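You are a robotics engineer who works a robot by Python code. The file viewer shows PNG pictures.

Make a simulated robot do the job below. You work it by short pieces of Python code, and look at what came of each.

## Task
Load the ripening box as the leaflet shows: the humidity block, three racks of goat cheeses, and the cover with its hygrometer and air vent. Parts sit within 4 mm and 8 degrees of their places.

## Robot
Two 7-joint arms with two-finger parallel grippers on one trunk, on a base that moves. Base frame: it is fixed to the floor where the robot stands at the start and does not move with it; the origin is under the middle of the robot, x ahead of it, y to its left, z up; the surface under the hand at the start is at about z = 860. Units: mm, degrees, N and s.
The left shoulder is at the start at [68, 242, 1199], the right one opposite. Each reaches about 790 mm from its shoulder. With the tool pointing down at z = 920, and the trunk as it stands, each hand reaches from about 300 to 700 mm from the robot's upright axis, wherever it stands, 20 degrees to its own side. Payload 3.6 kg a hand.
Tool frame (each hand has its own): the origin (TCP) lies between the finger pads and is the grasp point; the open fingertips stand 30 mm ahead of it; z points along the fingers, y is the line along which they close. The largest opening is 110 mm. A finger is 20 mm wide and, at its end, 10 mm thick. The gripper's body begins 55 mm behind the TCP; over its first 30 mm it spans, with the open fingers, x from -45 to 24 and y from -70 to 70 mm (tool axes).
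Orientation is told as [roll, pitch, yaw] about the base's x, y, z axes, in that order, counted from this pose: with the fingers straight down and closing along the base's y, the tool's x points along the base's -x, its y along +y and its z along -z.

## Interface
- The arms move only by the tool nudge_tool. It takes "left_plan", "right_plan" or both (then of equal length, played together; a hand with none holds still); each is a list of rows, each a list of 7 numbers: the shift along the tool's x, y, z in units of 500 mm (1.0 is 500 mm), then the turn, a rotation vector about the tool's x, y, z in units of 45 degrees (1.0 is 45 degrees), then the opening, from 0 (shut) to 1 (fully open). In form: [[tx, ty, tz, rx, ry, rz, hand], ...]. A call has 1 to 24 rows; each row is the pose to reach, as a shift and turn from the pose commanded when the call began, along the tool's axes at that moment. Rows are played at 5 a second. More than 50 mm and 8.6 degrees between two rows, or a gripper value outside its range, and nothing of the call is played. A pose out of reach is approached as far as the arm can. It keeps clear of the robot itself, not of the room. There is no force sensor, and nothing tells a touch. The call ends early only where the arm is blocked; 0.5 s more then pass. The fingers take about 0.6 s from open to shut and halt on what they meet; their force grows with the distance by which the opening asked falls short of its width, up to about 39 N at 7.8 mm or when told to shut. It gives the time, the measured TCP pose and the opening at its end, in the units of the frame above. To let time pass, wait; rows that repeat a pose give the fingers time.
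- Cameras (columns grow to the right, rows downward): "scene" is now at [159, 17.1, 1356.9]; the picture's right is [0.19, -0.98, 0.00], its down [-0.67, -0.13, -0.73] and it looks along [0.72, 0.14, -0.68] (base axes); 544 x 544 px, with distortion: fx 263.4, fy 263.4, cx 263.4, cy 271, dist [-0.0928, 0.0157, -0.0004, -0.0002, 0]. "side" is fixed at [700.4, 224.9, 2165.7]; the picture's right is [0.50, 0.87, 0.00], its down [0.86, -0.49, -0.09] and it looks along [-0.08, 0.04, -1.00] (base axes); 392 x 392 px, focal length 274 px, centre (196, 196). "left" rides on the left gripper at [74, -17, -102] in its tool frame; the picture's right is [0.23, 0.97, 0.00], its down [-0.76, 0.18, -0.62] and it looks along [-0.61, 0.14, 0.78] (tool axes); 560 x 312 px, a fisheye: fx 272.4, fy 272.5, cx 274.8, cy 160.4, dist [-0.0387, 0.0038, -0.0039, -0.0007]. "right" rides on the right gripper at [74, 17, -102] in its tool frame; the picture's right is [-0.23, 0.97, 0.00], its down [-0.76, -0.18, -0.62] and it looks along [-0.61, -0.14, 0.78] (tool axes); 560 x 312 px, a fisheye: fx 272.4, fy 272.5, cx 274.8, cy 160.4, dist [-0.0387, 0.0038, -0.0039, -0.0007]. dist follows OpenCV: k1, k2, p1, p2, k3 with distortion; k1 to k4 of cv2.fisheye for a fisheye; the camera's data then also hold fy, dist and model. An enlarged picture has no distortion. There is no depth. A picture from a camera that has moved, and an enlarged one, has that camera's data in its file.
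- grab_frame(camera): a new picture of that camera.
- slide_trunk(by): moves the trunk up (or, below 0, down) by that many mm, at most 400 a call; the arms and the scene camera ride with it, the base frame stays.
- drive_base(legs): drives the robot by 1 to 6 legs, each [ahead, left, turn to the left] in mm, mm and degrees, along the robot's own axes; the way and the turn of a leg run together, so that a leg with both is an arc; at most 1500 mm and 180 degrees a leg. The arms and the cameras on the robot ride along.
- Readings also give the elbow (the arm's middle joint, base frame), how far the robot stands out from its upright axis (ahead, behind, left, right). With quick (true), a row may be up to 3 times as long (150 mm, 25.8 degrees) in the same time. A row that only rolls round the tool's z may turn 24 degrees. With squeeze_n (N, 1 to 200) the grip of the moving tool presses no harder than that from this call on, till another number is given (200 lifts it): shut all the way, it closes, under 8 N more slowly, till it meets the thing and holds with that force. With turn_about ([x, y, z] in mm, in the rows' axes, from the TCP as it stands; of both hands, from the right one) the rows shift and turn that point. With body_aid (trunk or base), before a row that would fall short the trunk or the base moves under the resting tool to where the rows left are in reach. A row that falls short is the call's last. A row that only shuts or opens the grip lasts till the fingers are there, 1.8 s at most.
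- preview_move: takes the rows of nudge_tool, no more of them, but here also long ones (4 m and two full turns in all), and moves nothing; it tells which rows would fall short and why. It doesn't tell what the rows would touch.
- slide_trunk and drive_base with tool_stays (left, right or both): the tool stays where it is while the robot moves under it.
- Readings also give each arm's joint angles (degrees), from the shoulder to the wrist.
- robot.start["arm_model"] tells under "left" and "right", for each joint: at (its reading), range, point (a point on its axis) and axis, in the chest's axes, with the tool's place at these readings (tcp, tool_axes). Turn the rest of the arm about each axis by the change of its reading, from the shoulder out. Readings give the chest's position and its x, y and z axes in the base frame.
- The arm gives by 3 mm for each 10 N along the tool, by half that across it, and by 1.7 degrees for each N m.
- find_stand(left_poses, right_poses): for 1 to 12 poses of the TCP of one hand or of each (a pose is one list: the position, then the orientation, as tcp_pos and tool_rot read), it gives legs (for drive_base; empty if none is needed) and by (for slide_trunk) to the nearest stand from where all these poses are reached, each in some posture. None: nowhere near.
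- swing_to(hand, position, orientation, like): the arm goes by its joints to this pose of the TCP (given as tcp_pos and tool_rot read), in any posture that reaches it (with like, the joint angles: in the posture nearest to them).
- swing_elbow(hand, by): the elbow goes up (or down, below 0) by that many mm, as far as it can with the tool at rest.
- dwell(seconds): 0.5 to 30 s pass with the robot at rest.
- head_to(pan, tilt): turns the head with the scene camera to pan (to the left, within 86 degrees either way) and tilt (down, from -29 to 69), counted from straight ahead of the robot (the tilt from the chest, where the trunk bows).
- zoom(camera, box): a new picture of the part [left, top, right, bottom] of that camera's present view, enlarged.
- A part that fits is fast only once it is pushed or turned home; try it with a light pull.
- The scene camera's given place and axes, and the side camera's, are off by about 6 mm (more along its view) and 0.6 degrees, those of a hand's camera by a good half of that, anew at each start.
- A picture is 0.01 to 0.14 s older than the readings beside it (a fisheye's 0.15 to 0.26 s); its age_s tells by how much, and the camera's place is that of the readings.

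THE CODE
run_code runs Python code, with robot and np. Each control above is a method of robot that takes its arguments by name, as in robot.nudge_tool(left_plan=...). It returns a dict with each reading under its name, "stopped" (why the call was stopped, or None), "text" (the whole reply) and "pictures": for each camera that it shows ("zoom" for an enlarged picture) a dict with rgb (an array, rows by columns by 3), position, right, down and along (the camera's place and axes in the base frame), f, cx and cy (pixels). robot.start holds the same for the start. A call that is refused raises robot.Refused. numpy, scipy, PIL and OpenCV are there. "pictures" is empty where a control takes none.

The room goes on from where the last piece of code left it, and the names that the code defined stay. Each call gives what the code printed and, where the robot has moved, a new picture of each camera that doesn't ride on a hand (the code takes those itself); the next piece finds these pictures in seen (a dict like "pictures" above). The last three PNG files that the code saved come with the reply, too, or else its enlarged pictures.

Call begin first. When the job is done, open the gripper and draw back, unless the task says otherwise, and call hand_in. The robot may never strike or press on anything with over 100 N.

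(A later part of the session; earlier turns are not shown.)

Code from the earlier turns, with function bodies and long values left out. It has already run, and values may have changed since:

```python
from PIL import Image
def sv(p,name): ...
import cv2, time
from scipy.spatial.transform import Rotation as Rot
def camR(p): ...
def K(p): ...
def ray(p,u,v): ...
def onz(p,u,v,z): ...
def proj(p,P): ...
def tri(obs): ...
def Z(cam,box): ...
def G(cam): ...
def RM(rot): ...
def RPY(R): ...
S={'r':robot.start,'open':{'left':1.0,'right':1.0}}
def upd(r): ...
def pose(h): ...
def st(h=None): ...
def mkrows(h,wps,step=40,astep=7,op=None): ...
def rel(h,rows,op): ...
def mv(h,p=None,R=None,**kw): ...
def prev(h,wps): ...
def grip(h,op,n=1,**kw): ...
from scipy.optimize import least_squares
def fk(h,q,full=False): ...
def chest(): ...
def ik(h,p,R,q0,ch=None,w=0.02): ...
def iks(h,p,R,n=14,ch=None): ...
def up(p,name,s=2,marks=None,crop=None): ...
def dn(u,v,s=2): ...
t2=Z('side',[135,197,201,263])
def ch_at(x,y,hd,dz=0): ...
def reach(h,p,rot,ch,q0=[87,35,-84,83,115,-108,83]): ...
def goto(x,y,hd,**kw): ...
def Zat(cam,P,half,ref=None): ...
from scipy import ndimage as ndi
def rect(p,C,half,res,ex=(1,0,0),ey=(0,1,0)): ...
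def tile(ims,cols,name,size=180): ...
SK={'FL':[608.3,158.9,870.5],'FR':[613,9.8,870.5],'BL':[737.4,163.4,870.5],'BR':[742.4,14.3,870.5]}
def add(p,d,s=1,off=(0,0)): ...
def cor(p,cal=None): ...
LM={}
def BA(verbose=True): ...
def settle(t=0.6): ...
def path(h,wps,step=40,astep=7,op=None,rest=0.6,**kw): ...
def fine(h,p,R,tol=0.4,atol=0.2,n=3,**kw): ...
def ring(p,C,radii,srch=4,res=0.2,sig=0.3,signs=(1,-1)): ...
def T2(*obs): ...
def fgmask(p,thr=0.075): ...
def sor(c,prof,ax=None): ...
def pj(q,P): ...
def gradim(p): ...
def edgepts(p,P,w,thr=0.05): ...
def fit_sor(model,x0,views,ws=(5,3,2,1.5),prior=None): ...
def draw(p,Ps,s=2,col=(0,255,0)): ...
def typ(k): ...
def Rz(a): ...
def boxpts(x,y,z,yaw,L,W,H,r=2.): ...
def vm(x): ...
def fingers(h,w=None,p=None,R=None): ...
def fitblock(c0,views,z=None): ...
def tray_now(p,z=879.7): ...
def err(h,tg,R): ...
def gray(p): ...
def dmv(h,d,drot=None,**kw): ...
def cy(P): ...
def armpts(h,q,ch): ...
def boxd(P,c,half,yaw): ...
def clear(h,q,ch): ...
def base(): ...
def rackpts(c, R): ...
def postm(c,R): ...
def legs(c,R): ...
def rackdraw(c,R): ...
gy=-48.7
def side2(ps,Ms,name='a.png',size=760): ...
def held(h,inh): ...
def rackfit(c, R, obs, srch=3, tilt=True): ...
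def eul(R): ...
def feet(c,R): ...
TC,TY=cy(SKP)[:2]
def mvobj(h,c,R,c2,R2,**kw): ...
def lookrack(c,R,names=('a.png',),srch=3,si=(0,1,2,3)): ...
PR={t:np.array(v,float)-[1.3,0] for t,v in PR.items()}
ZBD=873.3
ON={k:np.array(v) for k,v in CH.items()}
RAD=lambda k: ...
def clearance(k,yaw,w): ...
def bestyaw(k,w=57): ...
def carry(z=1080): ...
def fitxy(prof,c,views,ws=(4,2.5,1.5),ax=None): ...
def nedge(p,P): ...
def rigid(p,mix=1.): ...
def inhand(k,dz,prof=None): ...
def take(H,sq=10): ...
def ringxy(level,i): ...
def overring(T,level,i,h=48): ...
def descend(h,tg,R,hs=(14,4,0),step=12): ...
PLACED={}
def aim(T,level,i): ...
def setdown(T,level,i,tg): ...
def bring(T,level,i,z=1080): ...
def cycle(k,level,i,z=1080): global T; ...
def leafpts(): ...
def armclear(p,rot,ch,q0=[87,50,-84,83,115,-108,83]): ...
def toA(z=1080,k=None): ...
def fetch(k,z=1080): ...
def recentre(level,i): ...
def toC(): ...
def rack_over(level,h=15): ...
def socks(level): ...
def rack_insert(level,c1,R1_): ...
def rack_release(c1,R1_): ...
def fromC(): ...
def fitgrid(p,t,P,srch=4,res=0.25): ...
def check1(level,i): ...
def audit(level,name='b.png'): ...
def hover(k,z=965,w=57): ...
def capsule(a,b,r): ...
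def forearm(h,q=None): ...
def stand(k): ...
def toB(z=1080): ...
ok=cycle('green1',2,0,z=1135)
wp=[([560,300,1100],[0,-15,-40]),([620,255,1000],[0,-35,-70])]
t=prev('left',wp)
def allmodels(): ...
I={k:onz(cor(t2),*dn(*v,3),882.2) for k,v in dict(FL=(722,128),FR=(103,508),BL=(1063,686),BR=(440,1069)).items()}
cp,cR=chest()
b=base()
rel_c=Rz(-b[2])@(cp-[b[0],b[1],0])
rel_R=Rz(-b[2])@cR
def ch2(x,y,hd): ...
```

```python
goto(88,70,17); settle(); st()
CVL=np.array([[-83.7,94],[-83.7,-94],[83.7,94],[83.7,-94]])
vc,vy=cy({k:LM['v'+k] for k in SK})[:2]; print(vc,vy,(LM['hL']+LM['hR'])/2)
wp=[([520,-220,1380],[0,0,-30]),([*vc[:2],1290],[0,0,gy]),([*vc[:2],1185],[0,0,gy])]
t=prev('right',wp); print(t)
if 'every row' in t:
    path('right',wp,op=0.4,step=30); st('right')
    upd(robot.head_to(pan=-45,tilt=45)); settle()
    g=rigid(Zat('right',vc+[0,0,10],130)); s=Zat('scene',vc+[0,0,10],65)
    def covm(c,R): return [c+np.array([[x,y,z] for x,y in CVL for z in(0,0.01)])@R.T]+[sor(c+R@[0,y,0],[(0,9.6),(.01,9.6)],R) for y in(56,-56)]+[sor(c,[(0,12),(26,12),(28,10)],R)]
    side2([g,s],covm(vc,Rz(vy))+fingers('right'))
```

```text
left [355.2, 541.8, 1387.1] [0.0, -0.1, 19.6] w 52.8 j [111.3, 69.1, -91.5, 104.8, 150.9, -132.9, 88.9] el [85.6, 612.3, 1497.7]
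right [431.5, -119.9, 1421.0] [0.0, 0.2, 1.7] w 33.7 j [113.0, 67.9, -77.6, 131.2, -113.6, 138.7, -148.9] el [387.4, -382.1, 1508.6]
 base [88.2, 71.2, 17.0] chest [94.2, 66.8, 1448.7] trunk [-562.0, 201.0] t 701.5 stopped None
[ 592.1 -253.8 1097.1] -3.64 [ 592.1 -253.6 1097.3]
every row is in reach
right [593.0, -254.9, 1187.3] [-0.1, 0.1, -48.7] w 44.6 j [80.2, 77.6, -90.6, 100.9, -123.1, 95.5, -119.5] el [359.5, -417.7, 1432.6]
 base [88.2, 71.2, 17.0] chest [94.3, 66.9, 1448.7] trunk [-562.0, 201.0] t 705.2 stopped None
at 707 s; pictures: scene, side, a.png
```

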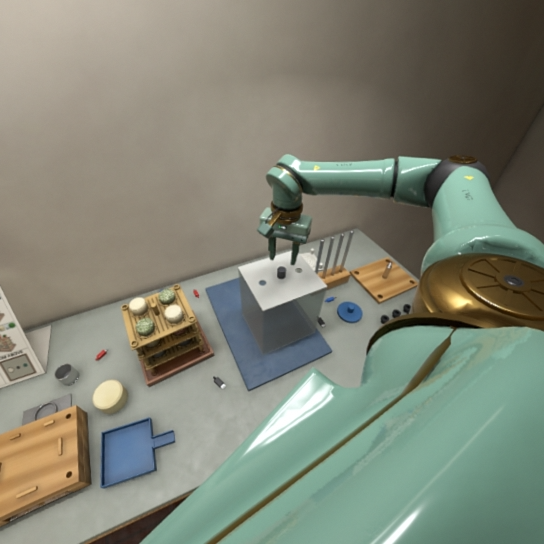

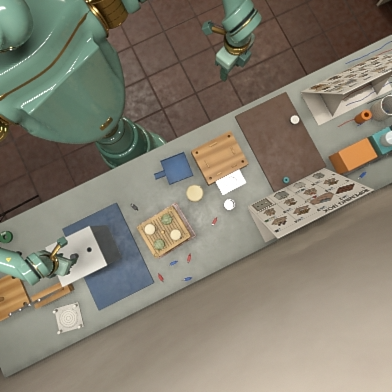

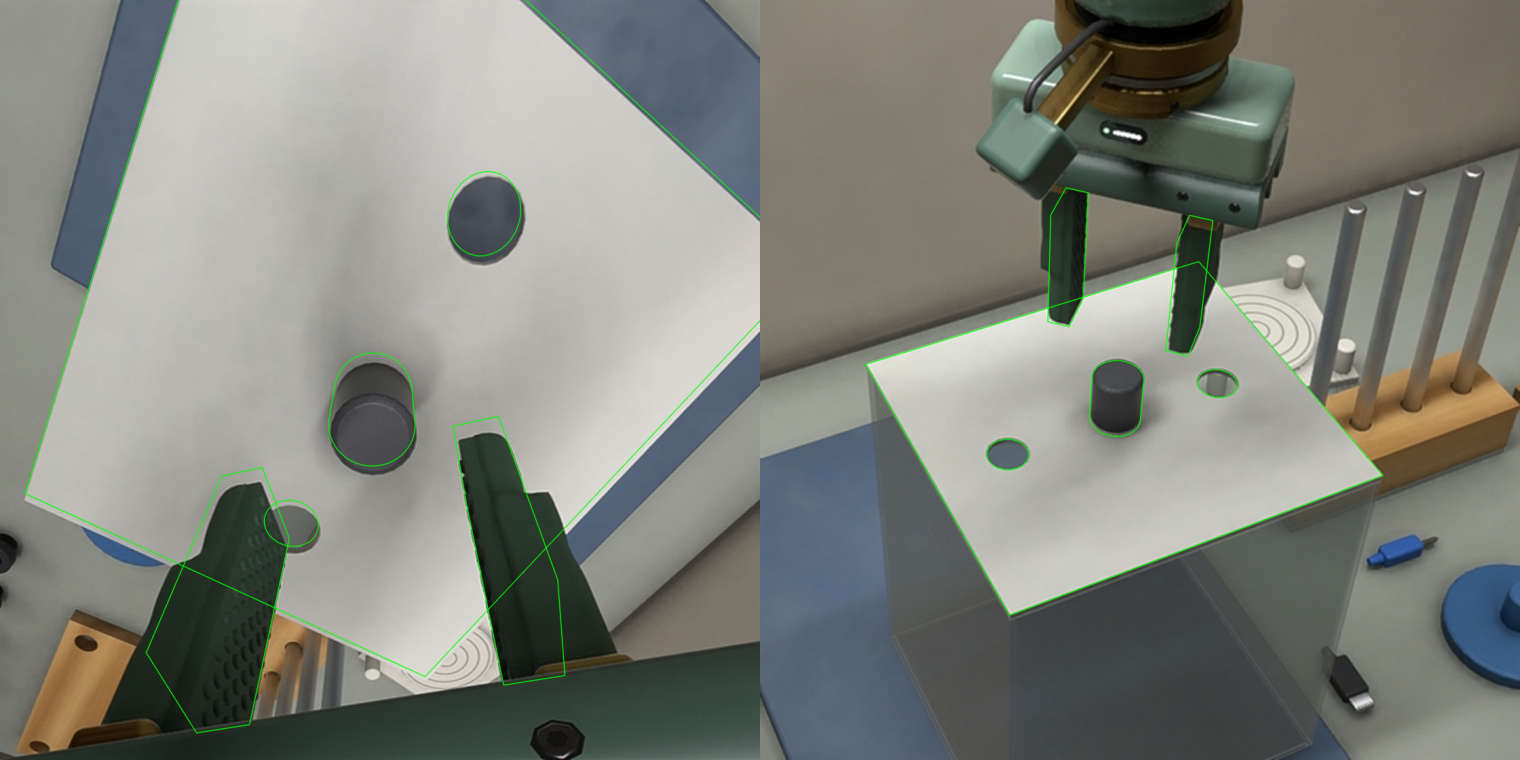

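```python
mv('right',[vc[0]+.3,vc[1]-.5,1145],[0,0,gy],step=12); st('right')
mv('right',[vc[0]+.3,vc[1]-.5,1130.5],[0,0,gy],step=6); st('right')
grip('right',0.0,squeeze_n=39); settle(); gp=pose('right'); print(S['r']['right_width'])
ga=Z('right',[130,0,430,200]); ga['cam']='right'
dmv('right',[0,0,15],step=4); settle(1); st('right')
gb=Z('right',[130,0,430,200]); gb['cam']='right'
s=Zat('scene',vc+[0,0,-90],85)
print(cv2.phaseCorrelate(gray(ga)[40:400,200:520],gray(gb)[40:400,200:520]))
tile([ga['rgb'],gb['rgb'],s['rgb']],3,'a.png',520)
```

```text
right [594.3, -254.8, 1142.3] [-0.1, 0.1, -48.7] w 44.6 j [74.7, 75.4, -91.6, 97.9, -122.1, 87.6, -116.6] el [365.9, -410.1, 1417.6]
 base [88.2, 71.2, 17.0] chest [94.3, 66.9, 1448.7] trunk [-562.0, 201.0] t 709.2 stopped None
right [593.4, -254.0, 1132.3] [0.1, -0.4, -48.8] w 44.6 j [73.2, 75.2, -91.9, 98.1, -122.5, 85.4, -114.8] el [367.2, -406.9, 1415.8]
 base [88.2, 71.2, 17.0] chest [94.3, 66.9, 1448.7] trunk [-562.0, 201.0] t 710.8 stopped None
23.5
right [592.2, -252.5, 1146.4] [0.1, -0.3, -48.6] w 23.5 j [74.8, 75.9, -91.3, 99.0, -122.8, 88.1, -116.0] el [367.6, -411.4, 1420.8]
 base [88.2, 71.2, 17.0] chest [93.0, 67.8, 1449.1] trunk [-562.0, 201.0] t 714.9 stopped None
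((-0.03032110605749949, -0.020603742047029527), 0.8313817384507921)
at 715 s; pictures: scene, side, a.png
```

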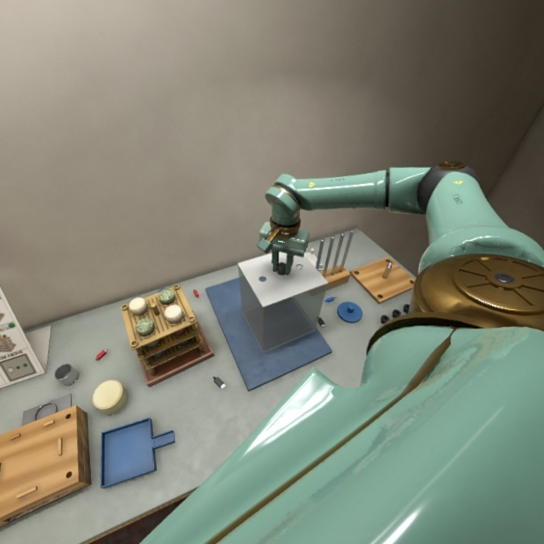

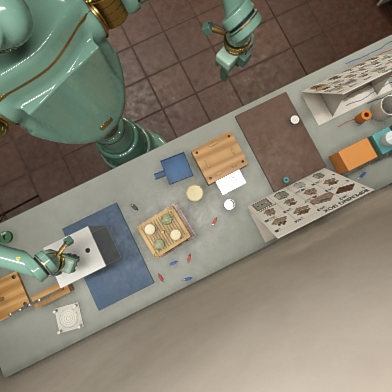

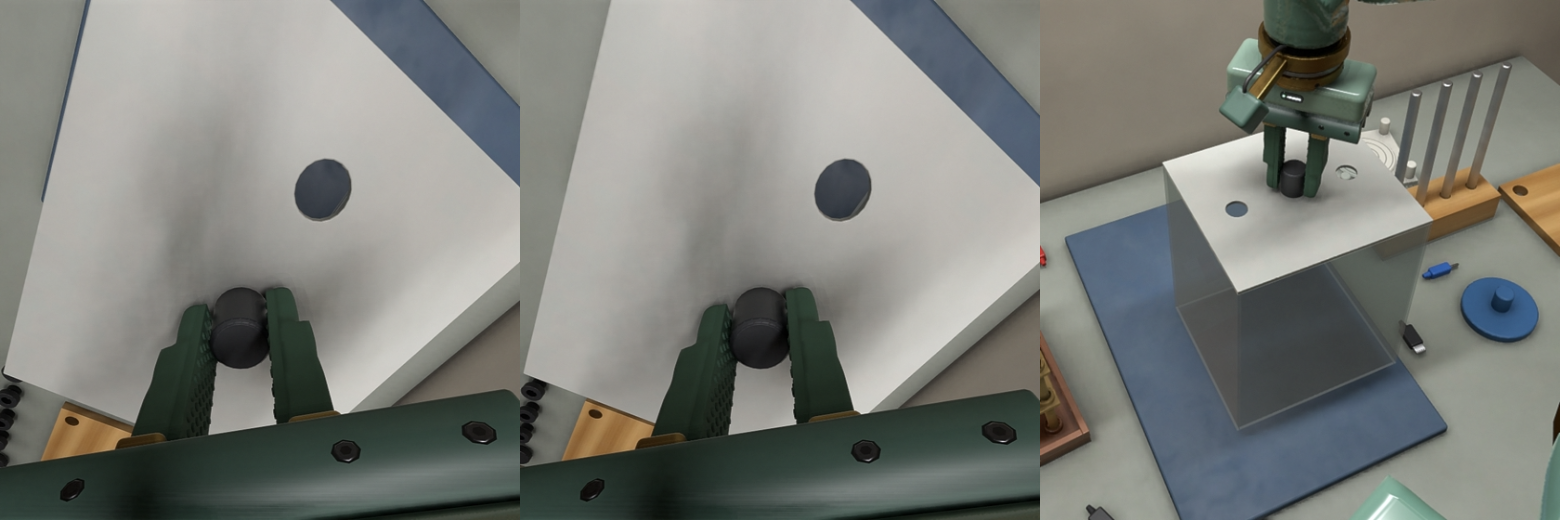

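```python
inhc=(gp[1].T@(np.array([gp[0][0],gp[0][1],1097.1])-gp[0]),gp[1].T@Rz(vy))
pyc=RPY(gp[1])[2]+(TY-vy)
wp=[([592,-253,1372],[0,0,gy]),([*TC[:2],1372],[0,0,pyc])]
t=prev('right',wp+[([*TC[:2],1130],[0,0,pyc])]); print(t)
if 'every row' in t:
    path('right',wp[:1],step=20); path('right',wp[1:],step=18); settle(1); st('right')
    upd(robot.head_to(pan=-16,tilt=42)); settle()
    c,R=held('right',inhc); print(c,eul(R))
    def covbox(c,R,h=226.): return [c+np.array([[x,y,z+e] for x,y in CVL for e in(0,0.01)])@R.T for z in(0,-h)]
    s=Zat('scene',c+[0,0,-170],85); t=Zat('side',c,45)
    Image.fromarray(draw(s,covbox(c,R))).save('a.png'); Image.fromarray(draw(t,covm(c,R)[:3],s=2)).save('b.png')
```

```text
every row is in reach
right [678.4, 81.1, 1369.8] [-0.1, 0.1, -43.2] w 23.5 j [98.2, 17.0, -81.8, 54.0, -136.4, 128.8, -128.7] el [491.6, -130.0, 1500.0]
 base [88.2, 71.2, 17.0] chest [93.3, 68.1, 1453.6] trunk [-566.0, 197.0] t 724.6 stopped None
[ 678.1   81.2 1334.9] [0.2 0.5 2. ]
at 726 s; pictures: scene, side, a.png, b.png
```

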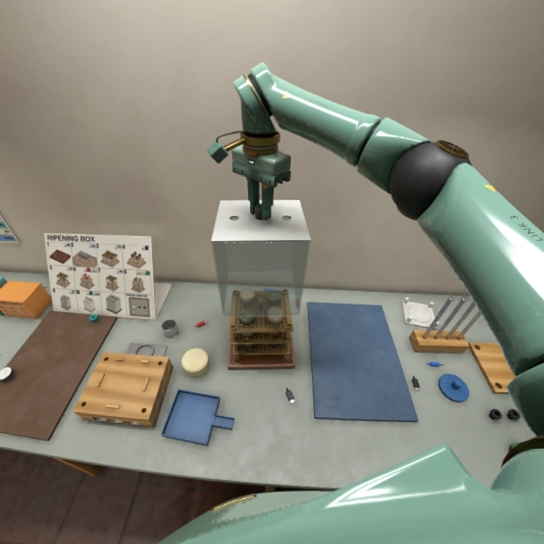

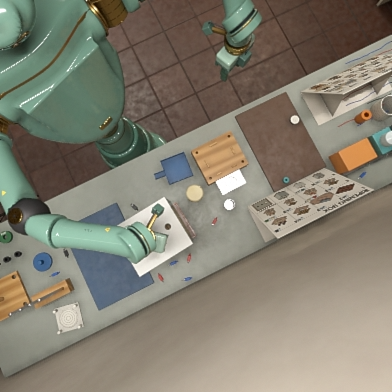

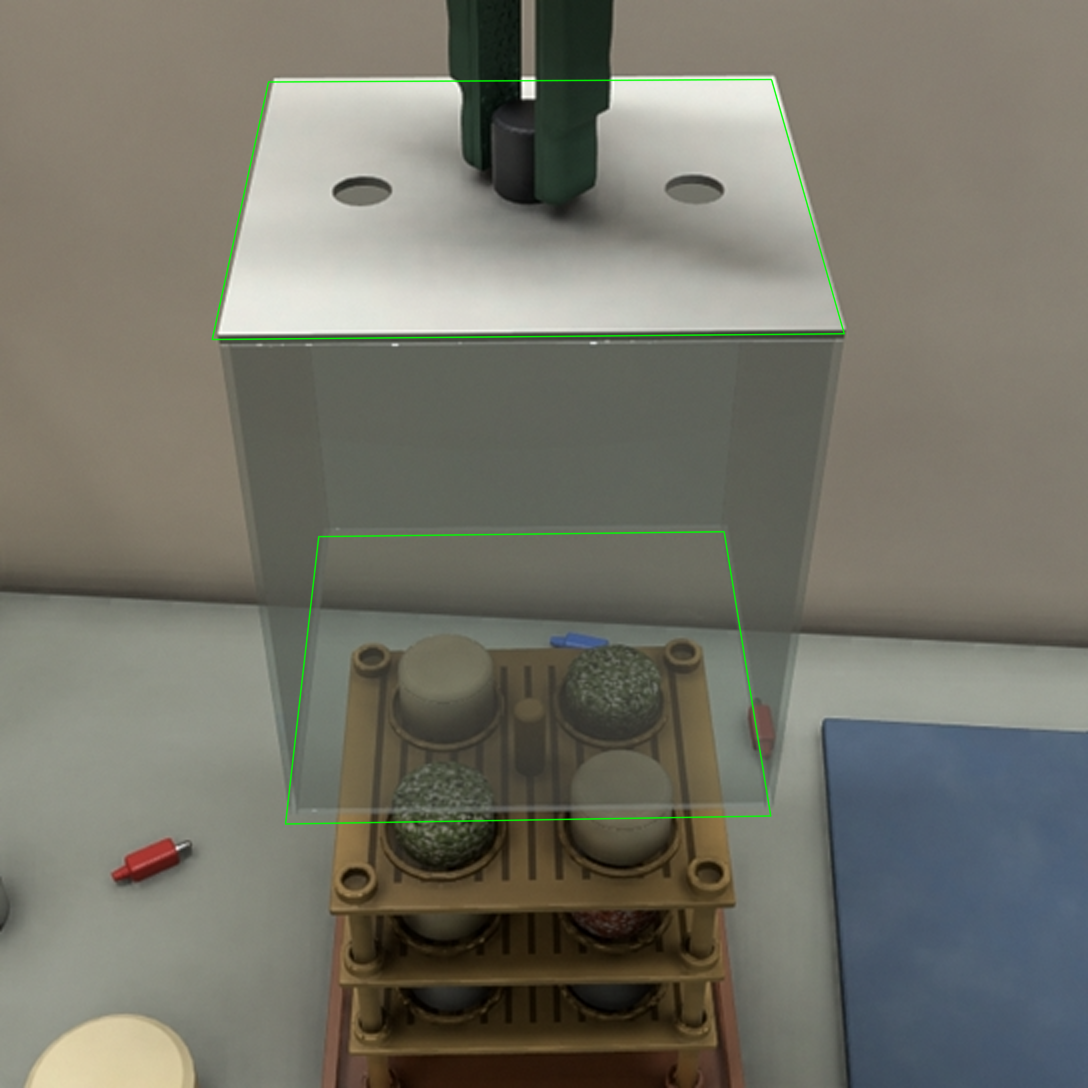

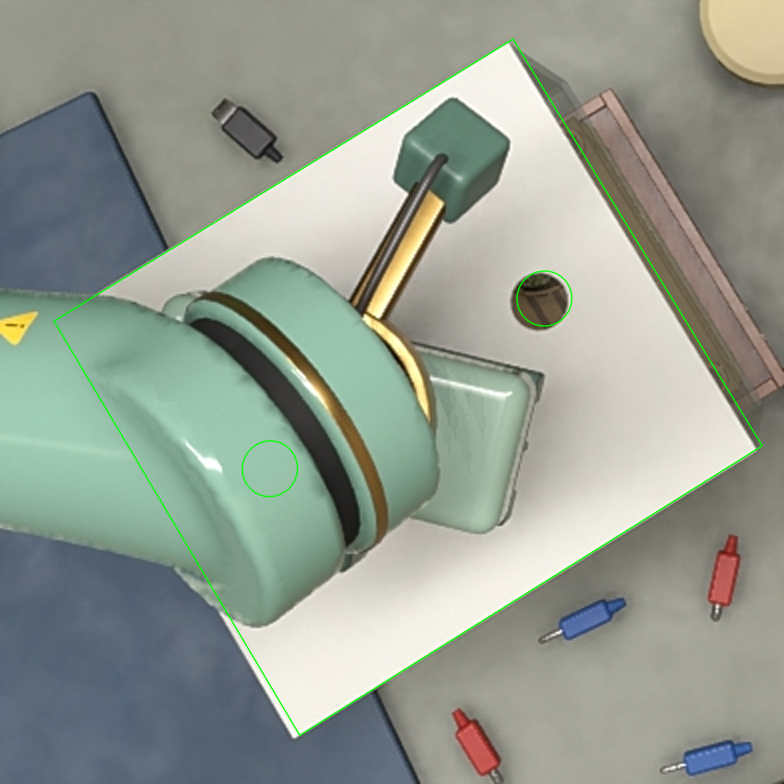

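```python
CVH=223.6
def covcorn(c,R,z=0.): return c+np.c_[CVL,np.full(4,z)]@R.T
def covfit(c,R,views,ws=(4,2,1.2)):
    segs=[(0,1),(1,3),(3,2),(2,0)]; ts=np.linspace(0.04,0.96,24); x=np.zeros(6)
    P_=lambda x:covcorn(c+x[:3],Rot.from_rotvec(np.radians(x[3:])).as_matrix()@R)
    for w in ws:
        E=[];P=P_(x)
        for p in views:
            q=cor(p); f=ndi.gaussian_filter(p['rgb'].astype(float).mean(2),0.6); H=f.shape[0]; ctr=pj(q,P.mean(0))[0]
            for a,b in segs:
                A,B=pj(q,P[[a,b]]); d=(B-A)/np.linalg.norm(B-A); n=np.array([d[1],-d[0]]); n*=np.sign(n@(A-ctr))
                for t_ in ts:
                    X=P[a]*(1-t_)+P[b]*t_; u=pj(q,X)[0]; sc=q['f']/((X-q['position'])@q['along'])
                    ds=np.arange(-w*sc-2,w*sc+2,0.1); pts=u+ds[:,None]*n
                    if pts.min()<1 or pts.max()>H-2: continue
                    v=ndi.map_coordinates(f,pts[:,::-1].T,order=3,prefilter=False); g=-np.gradient(v,0.1); i=int(g.argmax())
                    ins=p['rgb'][int(pts[0,1]),int(pts[0,0])].astype(float)
                    if g[i]>10 and ins.min()>140 and ins.max()-ins.min()<25 and 0<i<len(g)-1: E.append((q,a,b,t_,n,pts[i],sc))
        def fn(x):
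            P=P_(x); return np.r_[[(pj(q,P[a]*(1-t_)+P[b]*t_)[0]-u)@n/sc/0.3 for q,a,b,t_,n,u,sc in E],x[:3]/5,x[3:]/2]
        o=least_squares(fn,x,loss='cauchy'); x=o.x
    return c+x[:3],Rot.from_rotvec(np.radians(x[3:])).as_matrix()@R,round(float(np.median(np.abs(o.fun))*.3),2),len(E)
def lookcov(c,R):
    s=Zat('scene',c,68); t=Zat('side',c,42); c1,R1_,e,n=covfit(c,R,[s,t])
    with np.printoptions(precision=2): print('cover',c1,eul(R1_),e,n,'bottom centre - tray',c1+R1_@[0,0,-CVH]-[678.7,79.8,882.2],'tcp',pose('right')[0],RPY(pose('right')[1]))
    return c1,R1_
c1,R1_=lookcov(c,R)
tc=np.array([678.5,79.8,1290]); mvobj('right',c1,R1_,np.r_[tc[:2],c1[2]-5],Rz(TY)); c1,R1_=lookcov(np.r_[tc[:2],c1[2]-5],Rz(TY))
```

```text
cover [ 678.23   79.27 1336.21] [0.23 0.48 1.83] 0.07 166 bottom centre - tray [ -2.37   0.32 230.42] tcp [ 678.4   81.1 1369.8] [ -0.1   0.1 -43.2]
cover [ 677.7    80.06 1331.21] [0.21 0.06 1.34] 0.07 166 bottom centre - tray [ -1.24   1.08 225.41] tcp [ 677.5   82.5 1365.2] [  0.1  -0.2 -43.8]
at 728 s; pictures: scene, side, 1104_zoom.png, 1108_zoom.png, 1110_zoom.png
```

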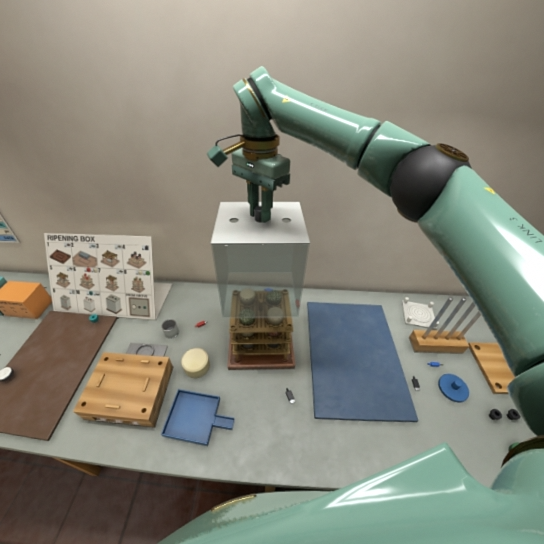

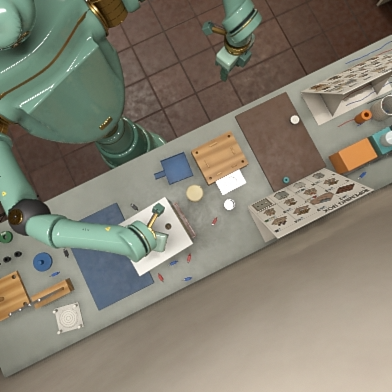

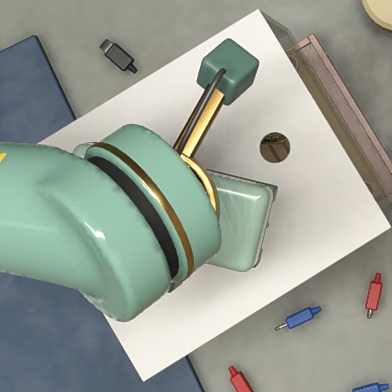

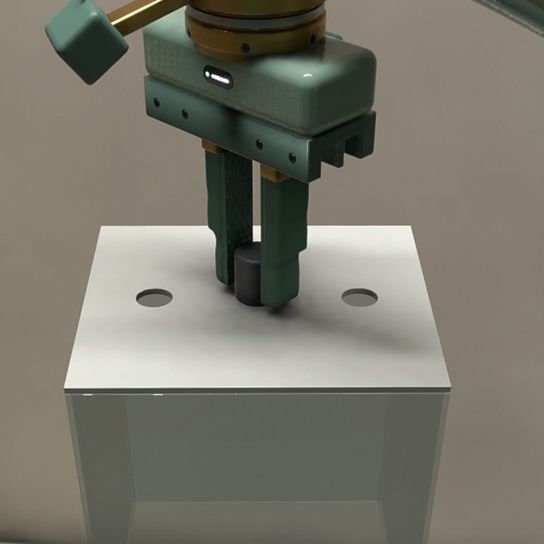

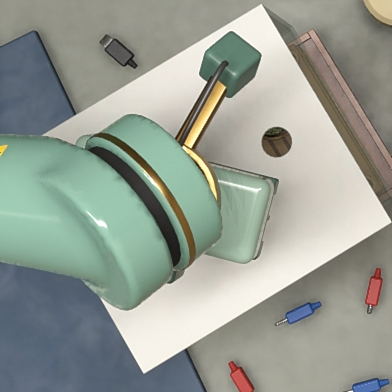

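```python
def covgo(c1,R1_,z,gain=0.8,xy=(678.4,79.9),step=8):
    D=Rot.from_matrix(Rz(TY)@R1_.T).as_rotvec()*gain; R2=Rot.from_rotvec(D).as_matrix()@R1_
    b=c1+R1_@[0,0,-CVH]; b2=np.r_[b[:2]+gain*(np.array(xy)-b[:2]),z-CVH]; c2=b2-R2@[0,0,-CVH]
    r=mvobj('right',c1,R1_,c2,R2,step=step); settle(0.5)
    return (*lookcov(c2,R2),r)
for z in (1285,1250):
    c1,R1_,r=covgo(c1,R1_,z)
    b=c1+R1_@[0,0,-CVH]
    if r['stopped'] or abs(c1[2]-z)>2 or np.linalg.norm(b[:2]-TC[:2])>3: print('halt'); break
s=Zat('scene',[640,80,1030],62); up(s,'a.png',1.5)
```

```text
cover [ 678.65   79.85 1285.48] [-0.25  0.03  1.78] 0.07 167 bottom centre - tray [ -0.15  -0.92 179.68] tcp [ 679.    81.1 1319.9] [ -0.1  -0.7 -43.4]
cover [ 678.59   79.52 1249.77] [-0.23  0.03  1.77] 0.06 168 bottom centre - tray [ -0.2   -1.17 143.97] tcp [ 678.4   81.6 1283. ] [ -0.1  -0.7 -43.4]
at 734 s; pictures: scene, side, a.png
```

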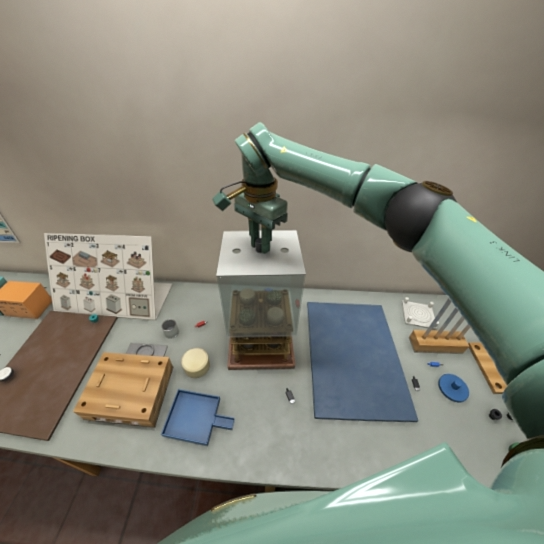

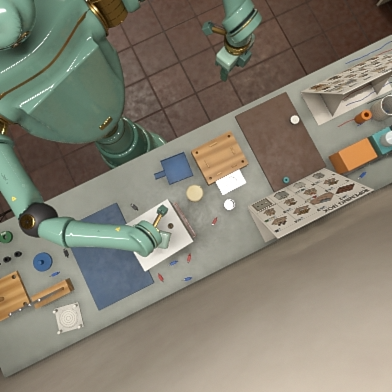

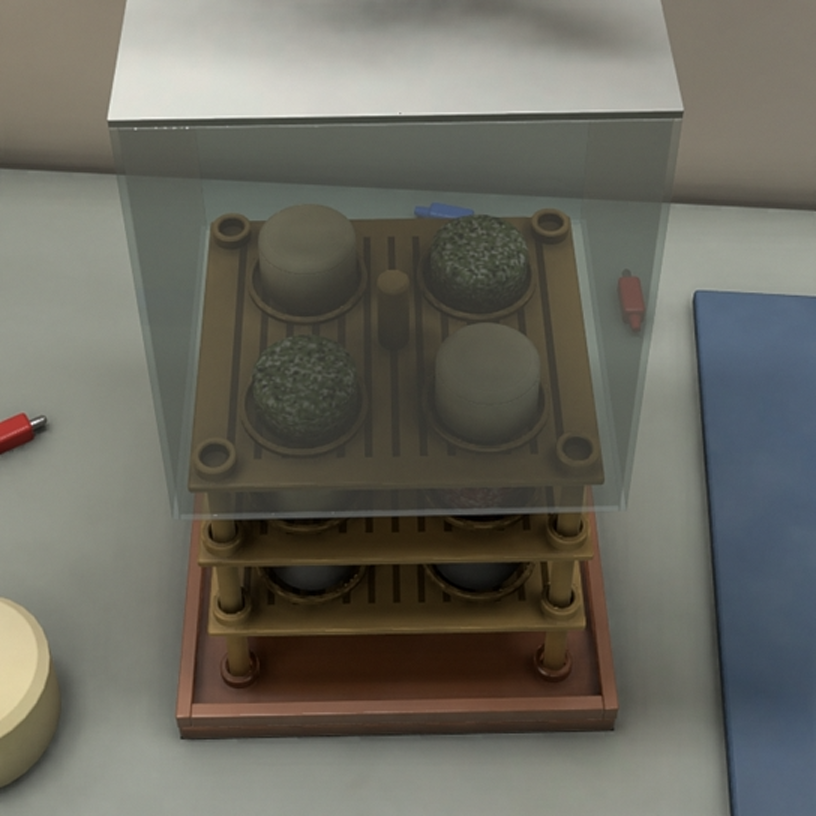

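```python
for z in (1195,1150,1116):
    c1,R1_,r=covgo(c1,R1_,z)
    b=c1+R1_@[0,0,-CVH]
    if r['stopped'] or abs(c1[2]-z)>2 or np.linalg.norm(b[:2]-TC[:2])>3: print('halt'); break
s=Zat('scene',[640,80,890],46); up(s,'a.png')
for wp in ([([430,400,1200],[0,0,0]),([570,280,1040],[0,-20,-60])],[([430,400,1200],[0,0,0]),([540,260,1020],[0,-20,-45])],[([430,400,1200],[0,0,0]),([600,270,1040],[0,-25,-70])]):
    print(prev('left',wp))
```

```text
cover [ 678.4    80.39 1195.3 ] [0.27 0.1  1.73] 0.06 167 bottom centre - tray [-0.74  1.62 89.5 ] tcp [ 678.4   81.6 1229.3] [  0.2  -0.3 -43.4]
cover [ 678.96   79.71 1149.84] [0.31 0.1  1.75] 0.08 159 bottom centre - tray [-0.18  1.1  44.05] tcp [ 679.3   81.6 1183.3] [  0.2  -0.3 -43.4]
cover [ 678.48   80.17 1115.85] [-0.12  0.1   1.77] 0.09 160 bottom centre - tray [-0.61 -0.11 10.05] tcp [ 677.5   80.3 1149.9] [ -0.1  -0.6 -43.3]
every row is in reach
every row is in reach
every row is in reach
at 742 s; pictures: scene, side, a.png
```

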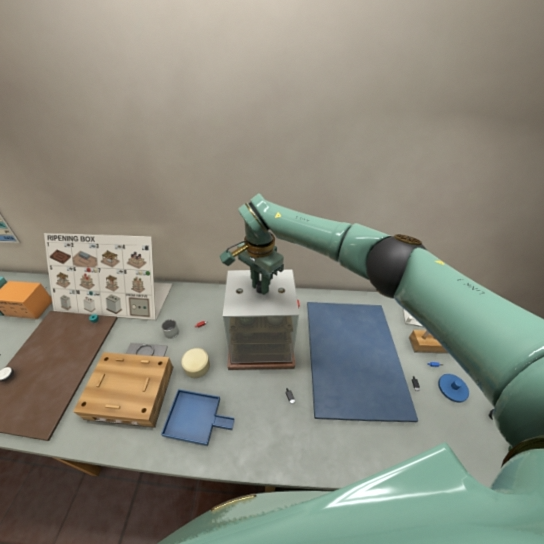

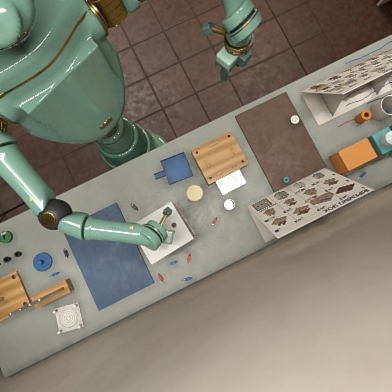

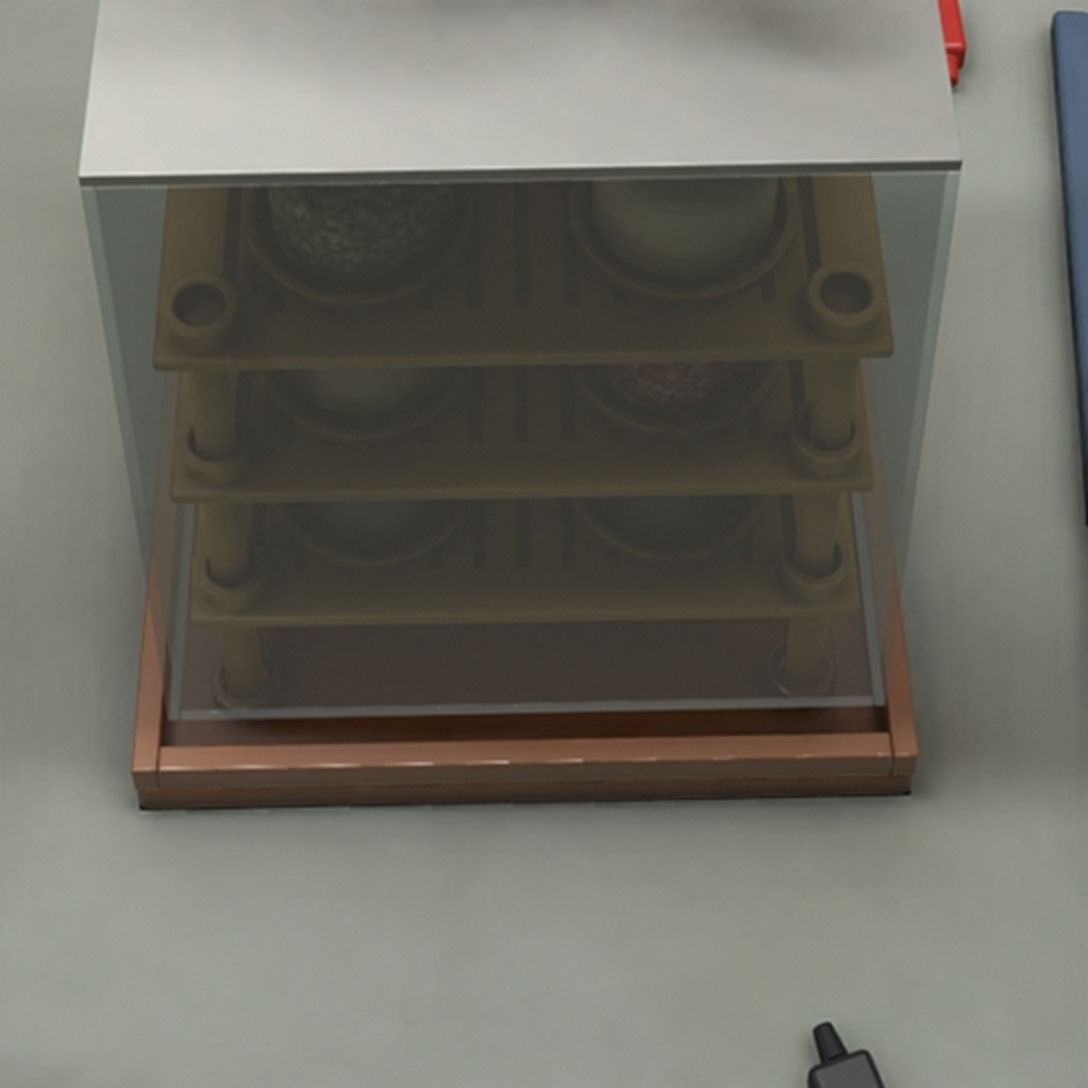

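```python
q=cor(s); zb_=(c1+R1_@[0,0,-CVH])[2]
L=lambda P:Rz(-TY)@(P-[678.7,79.8,0])
print('cover corners',L(onz(q,*dn(168,720),zb_)),L(onz(q,*dn(885,706),zb_)))
print('rim inner',L(onz(q,*dn(161,746),882.2)),L(onz(q,*dn(888,733),882.2)))
print('model',[L(p) for p in covcorn(c1,R1_,-CVH)])
za=Zat('scene',I['FL']+[0,0,4],14); zb2=Zat('scene',I['FR']+[0,0,4],14); zc2=Zat('side',(I['FL']+I['BL'])/2,22)
tile([za['rgb'],zb2['rgb'],zc2['rgb']],3,'a.png',520)
```

```text
cover corners [-83.8  93.  892.2] [-83.7 -93.9 892.2]
rim inner [-85.5  95.5 882.2] [-85.8 -95.3 882.2]
model [array([-84.4,  93.8, 892.2]), array([-84.2, -94.2, 892.6]), array([ 83. ,  94. , 891.9]), array([ 83.2, -94. , 892.3])]
at 742 s; pictures: a.png
```

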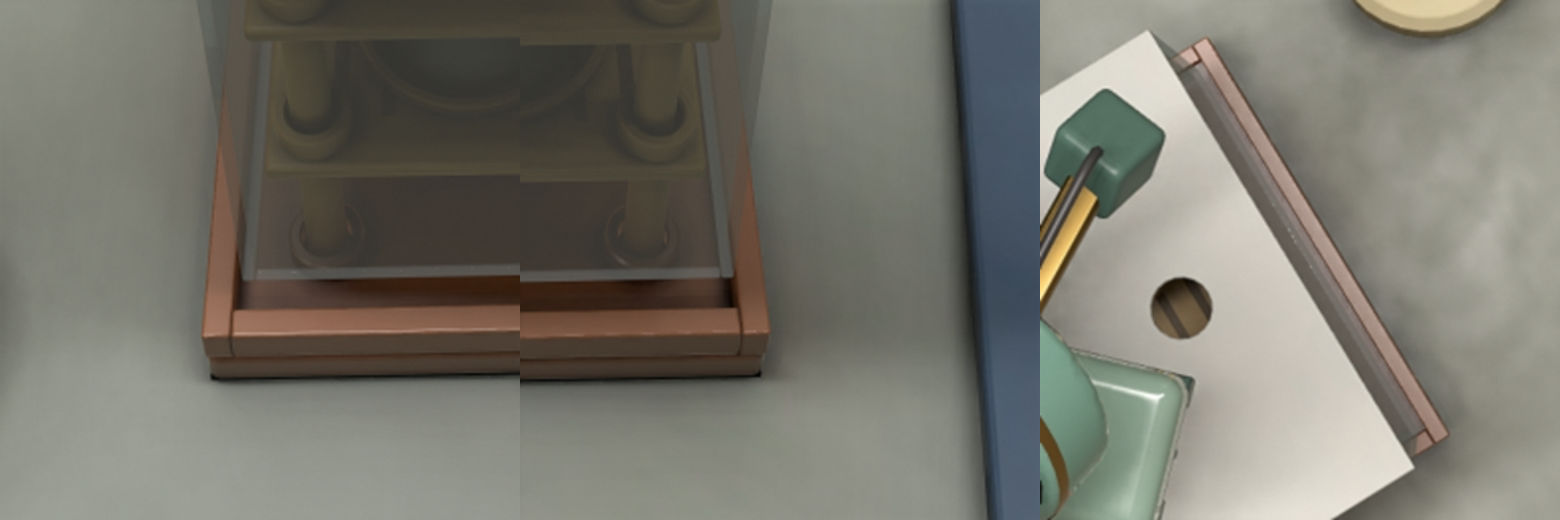

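```python
r=dmv('right',[0.3,0.5,-8.5],step=3); settle(0.5); c1,R1_=lookcov(c1+[.3,.5,-8.5],R1_)
s1=Zat('scene',[600,80,885],46)
b=c1+R1_@[0,0,-CVH]; ok=np.abs(b[:2]-[678.5,79.9]).max()<1.3
if ok:
    z0=c1[2]; r=dmv('right',[0,0,-4.5],step=2); settle(0.5); c1,R1_=lookcov(c1+[0,0,-4.5],R1_); print('went down',z0-c1[2])
s2=Zat('scene',[600,80,885],46)
Image.fromarray(np.vstack([cv2.resize(p['rgb'][170:370],None,fx=2,fy=2,interpolation=cv2.INTER_CUBIC) for p in (s1,s2)])).save('a.png')
```

```text
cover [ 678.8    79.8  1107.25] [-0.14  0.1   1.76] 0.07 159 bottom centre - tray [-0.28 -0.57  1.45] tcp [ 678.6   81.5 1140.8] [ -0.1  -0.6 -43.3]
cover [ 678.6    80.27 1103.15] [-0.14  0.09  1.75] 0.09 158 bottom centre - tray [-0.42 -0.08 -2.65] tcp [ 677.3   81.9 1135.7] [ -0.1  -0.6 -43.3]
went down 4.100533579147168
at 746 s; pictures: scene, side, a.png
```

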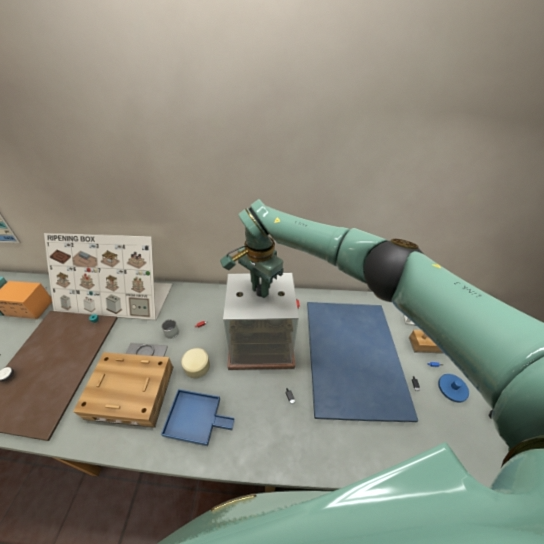

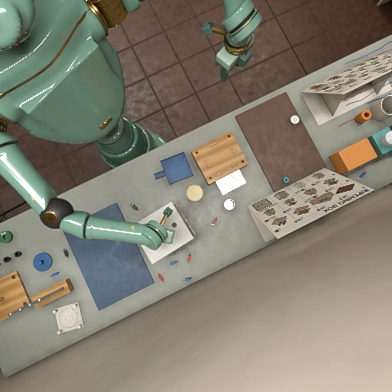

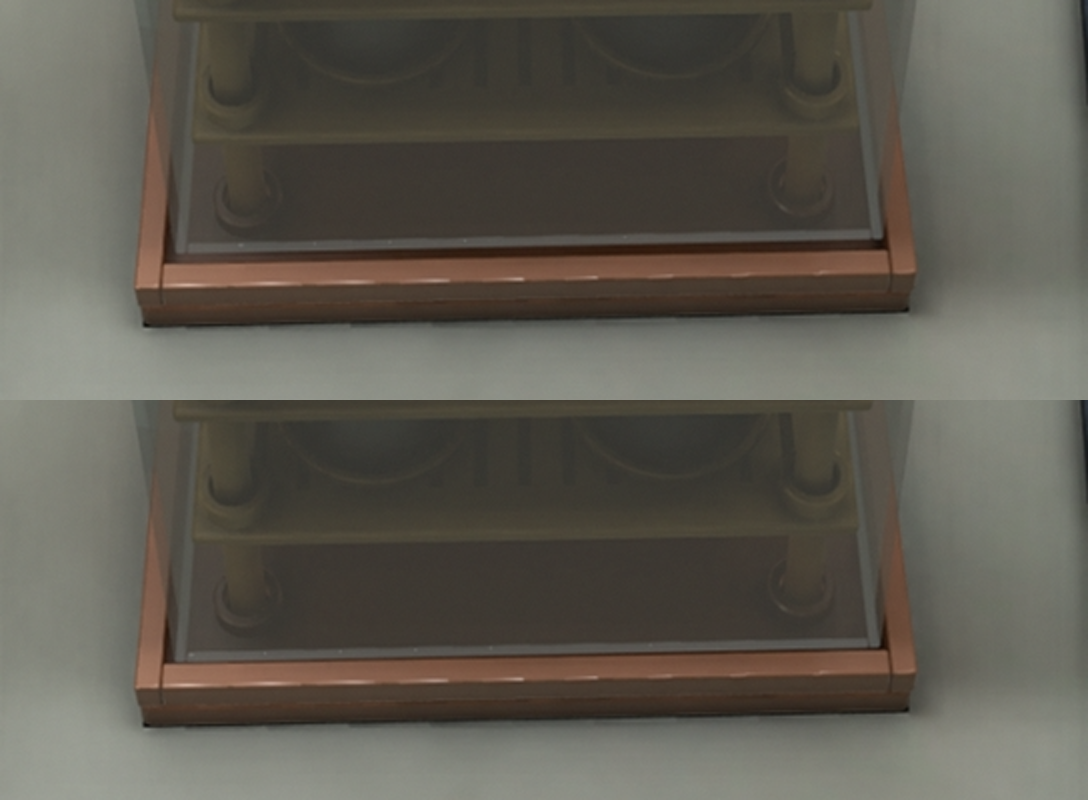

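```python
for dz in (3.5,2,1.5,1.5):
    z0=c1[2]; r=dmv('right',[0,0,-dz],step=2); settle(0.5); c1,R1_=lookcov(c1+[0,0,-dz*0.7],R1_); print('asked',dz,'went',round(z0-c1[2],2))
    if z0-c1[2]<dz*0.5: break
```

```text
cover [ 679.26   80.68 1099.53] [-0.11  0.1   1.76] 0.08 158 bottom centre - tray [ 0.16  0.43 -6.27] tcp [ 677.5   82.2 1133.3] [ -0.1  -0.6 -43.3]
asked 3.5 went 3.61
cover [ 679.33   80.4  1099.13] [-0.04  0.07  1.75] 0.08 159 bottom centre - tray [ 0.36  0.43 -6.67] tcp [ 677.6   81.8 1133. ] [ -0.1  -0.5 -43.3]
asked 2 went 0.41
at 749 s; pictures: scene, side, 1187_zoom.png, 1192_zoom.png, 1194_zoom.png
```

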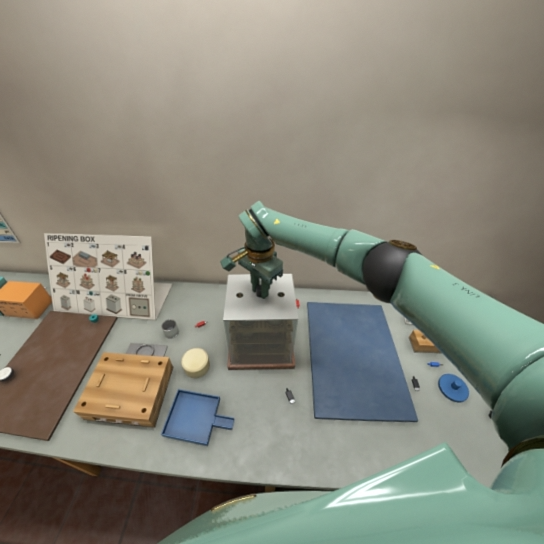

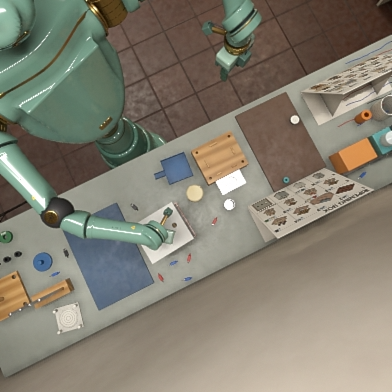

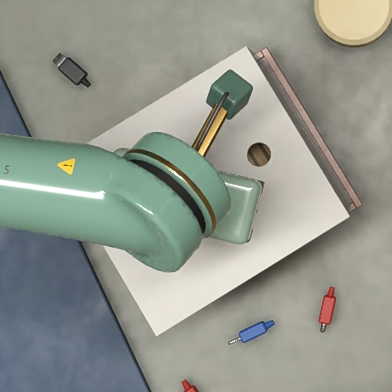

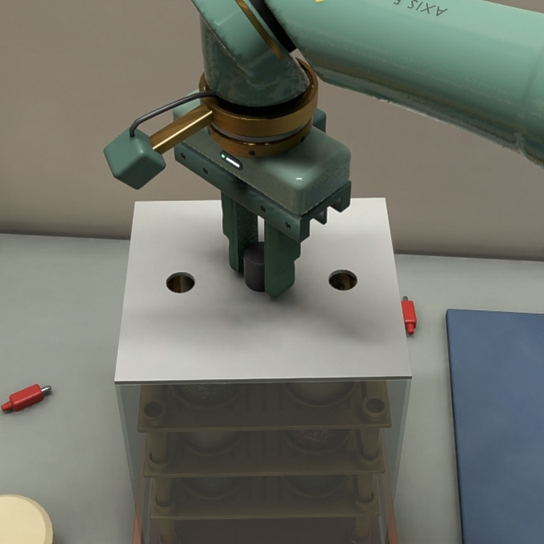

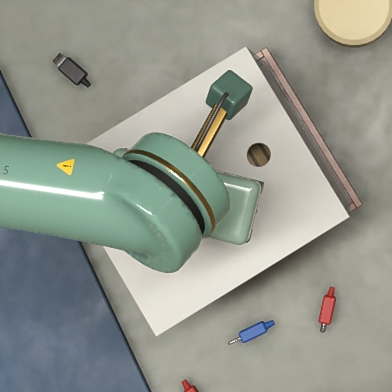

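```python
grip('right',0.45,n=2); settle(); dmv('right',[0,0,70],step=15)
path('right',[([640,40,1330],[0,0,-40]),([430,-130,1420],[0,0,0])])
s=Zat('scene',c1,60); t=Zat('side',c1,38); c1,R1_,e,n=covfit(c1,R1_,[s,t]); print(c1,eul(R1_),e,n); CV=(c1,R1_)
for y in (56,-56):
    P=c1+R1_@[0,y,0]; print([ring(cor(p),P,(9.7,),srch=3,res=0.1,signs=(1,))[0]-P for p in (s,t)])
    q=cor(t); im,_=rect(q,P,14,0.1); g_=im.mean(2); print('hole dia',2*np.sqrt((g_<(g_.min()*0.35+np.median(g_)*0.65)).sum()/np.pi)*0.1)
s2=Zat('scene',c1-[0,0,110],70); side2([s2,t],[],size=700)
```

```text
[ 679.5   79.8 1098.9] [0.1 0.1 1.7] 0.09 192
[array([0.2, 0.1, 0. ]), array([ 0. , -0.1,  0. ])]
hole dia 19.872612047501594
[array([0.4, 0.5, 0. ]), array([ 0. , -0.1,  0. ])]
hole dia 19.89022351156743
at 756 s; pictures: scene, side, a.png
```

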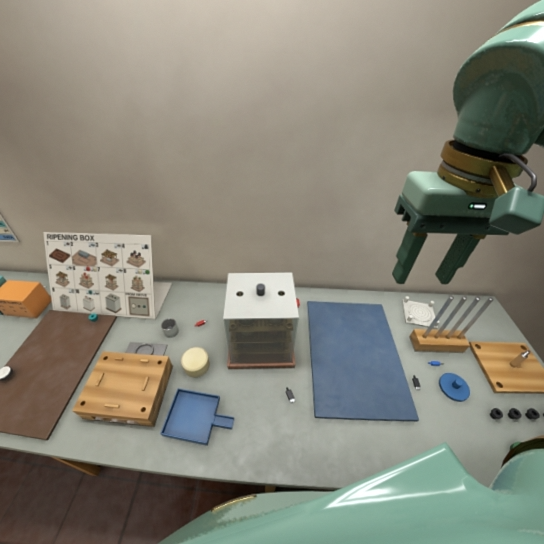

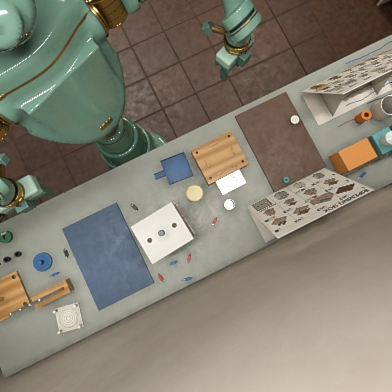

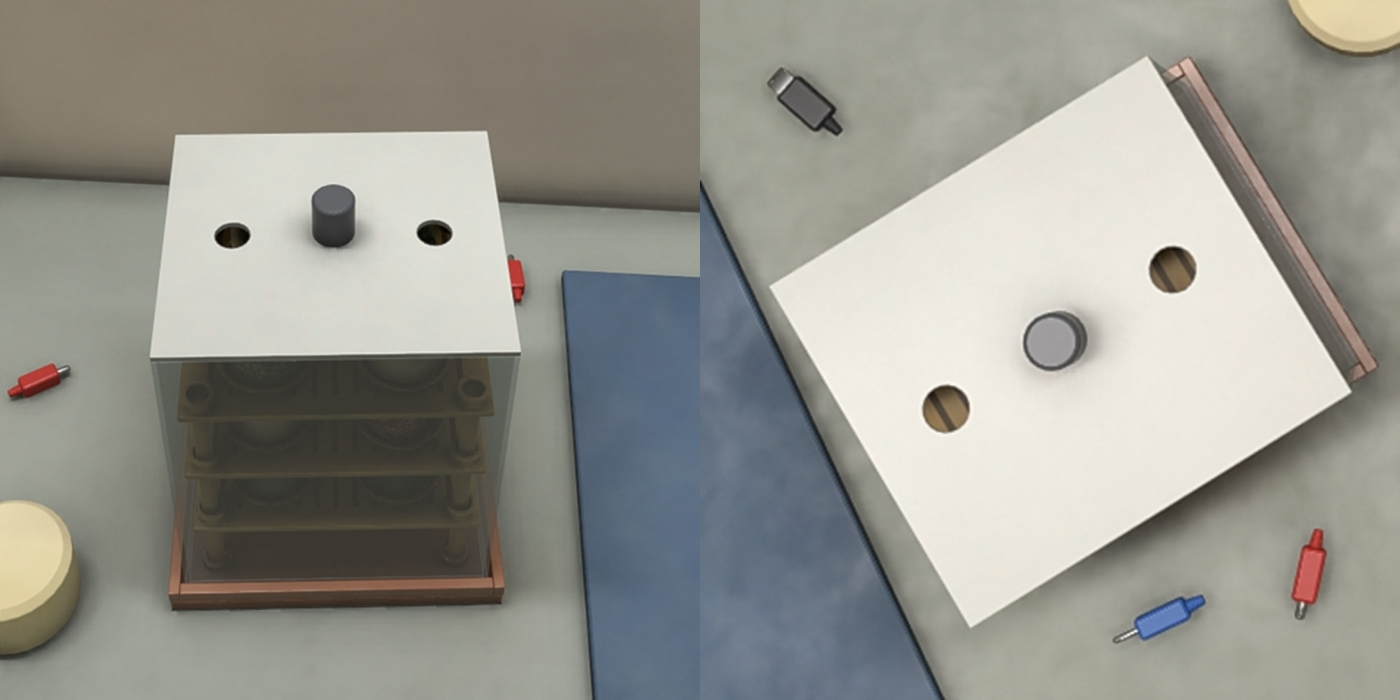

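```python
goto(76,70,-3); upd(robot.slide_trunk(by=1200-S['r']['chest position'][2])); settle(); st()
toA(1130,'vent')
PV=np.array([(0,8),(8.3,8),(8.31,13),(22.2,13)]); yaw=-3.
P=ON['vent']; wp=[([*P,1030],[0,0,yaw]),([*P,960],[0,0,yaw])]; t=prev('left',wp+[([*P,910],[0,0,yaw])]); print(t)
if 'every row' in t:
    path('left',wp,op=42/110); settle(0.5); st('left')
    g=rigid(Zat('left',[*P,890],70)); s=Zat('scene',[*P,890],22)
    x,e=fitxy(PV,[*P,ZBD],[g],ws=(3,2,1)); print(x,e)
    side2([g,s],[sor([*x,ZBD],PV)],size=650)
```

```text
left [488.6, 421.0, 1139.5] [0.0, -0.1, -0.4] w 52.8 j [120.0, 75.4, -90.1, 114.3, 155.6, -136.3, 95.0] el [275.5, 590.2, 1239.8]
right [327.6, -234.8, 1170.5] [0.0, -0.3, -20.1] w 49.3 j [114.6, 73.7, -65.6, 140.1, -111.0, 143.6, -145.6] el [220.5, -478.7, 1242.6]
 base [77.3, 68.1, -3.1] chest [125.3, 63.3, 1200.9] trunk [-314.0, 450.0] t 762.7 stopped None
every row is in reach
left [750.7, 683.7, 961.4] [0.1, 0.4, -3.2] w 43.8 j [89.4, 42.4, -83.8, 65.3, 118.2, -107.0, 65.6] el [499.1, 823.4, 1164.3]
 base [101.2, 469.4, -11.8] chest [147.0, 458.7, 1200.1] trunk [-314.0, 449.0] t 773.1 stopped None
[750.3 685.4] 0.21790440584068976
at 773 s; pictures: scene, side, a.png
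```

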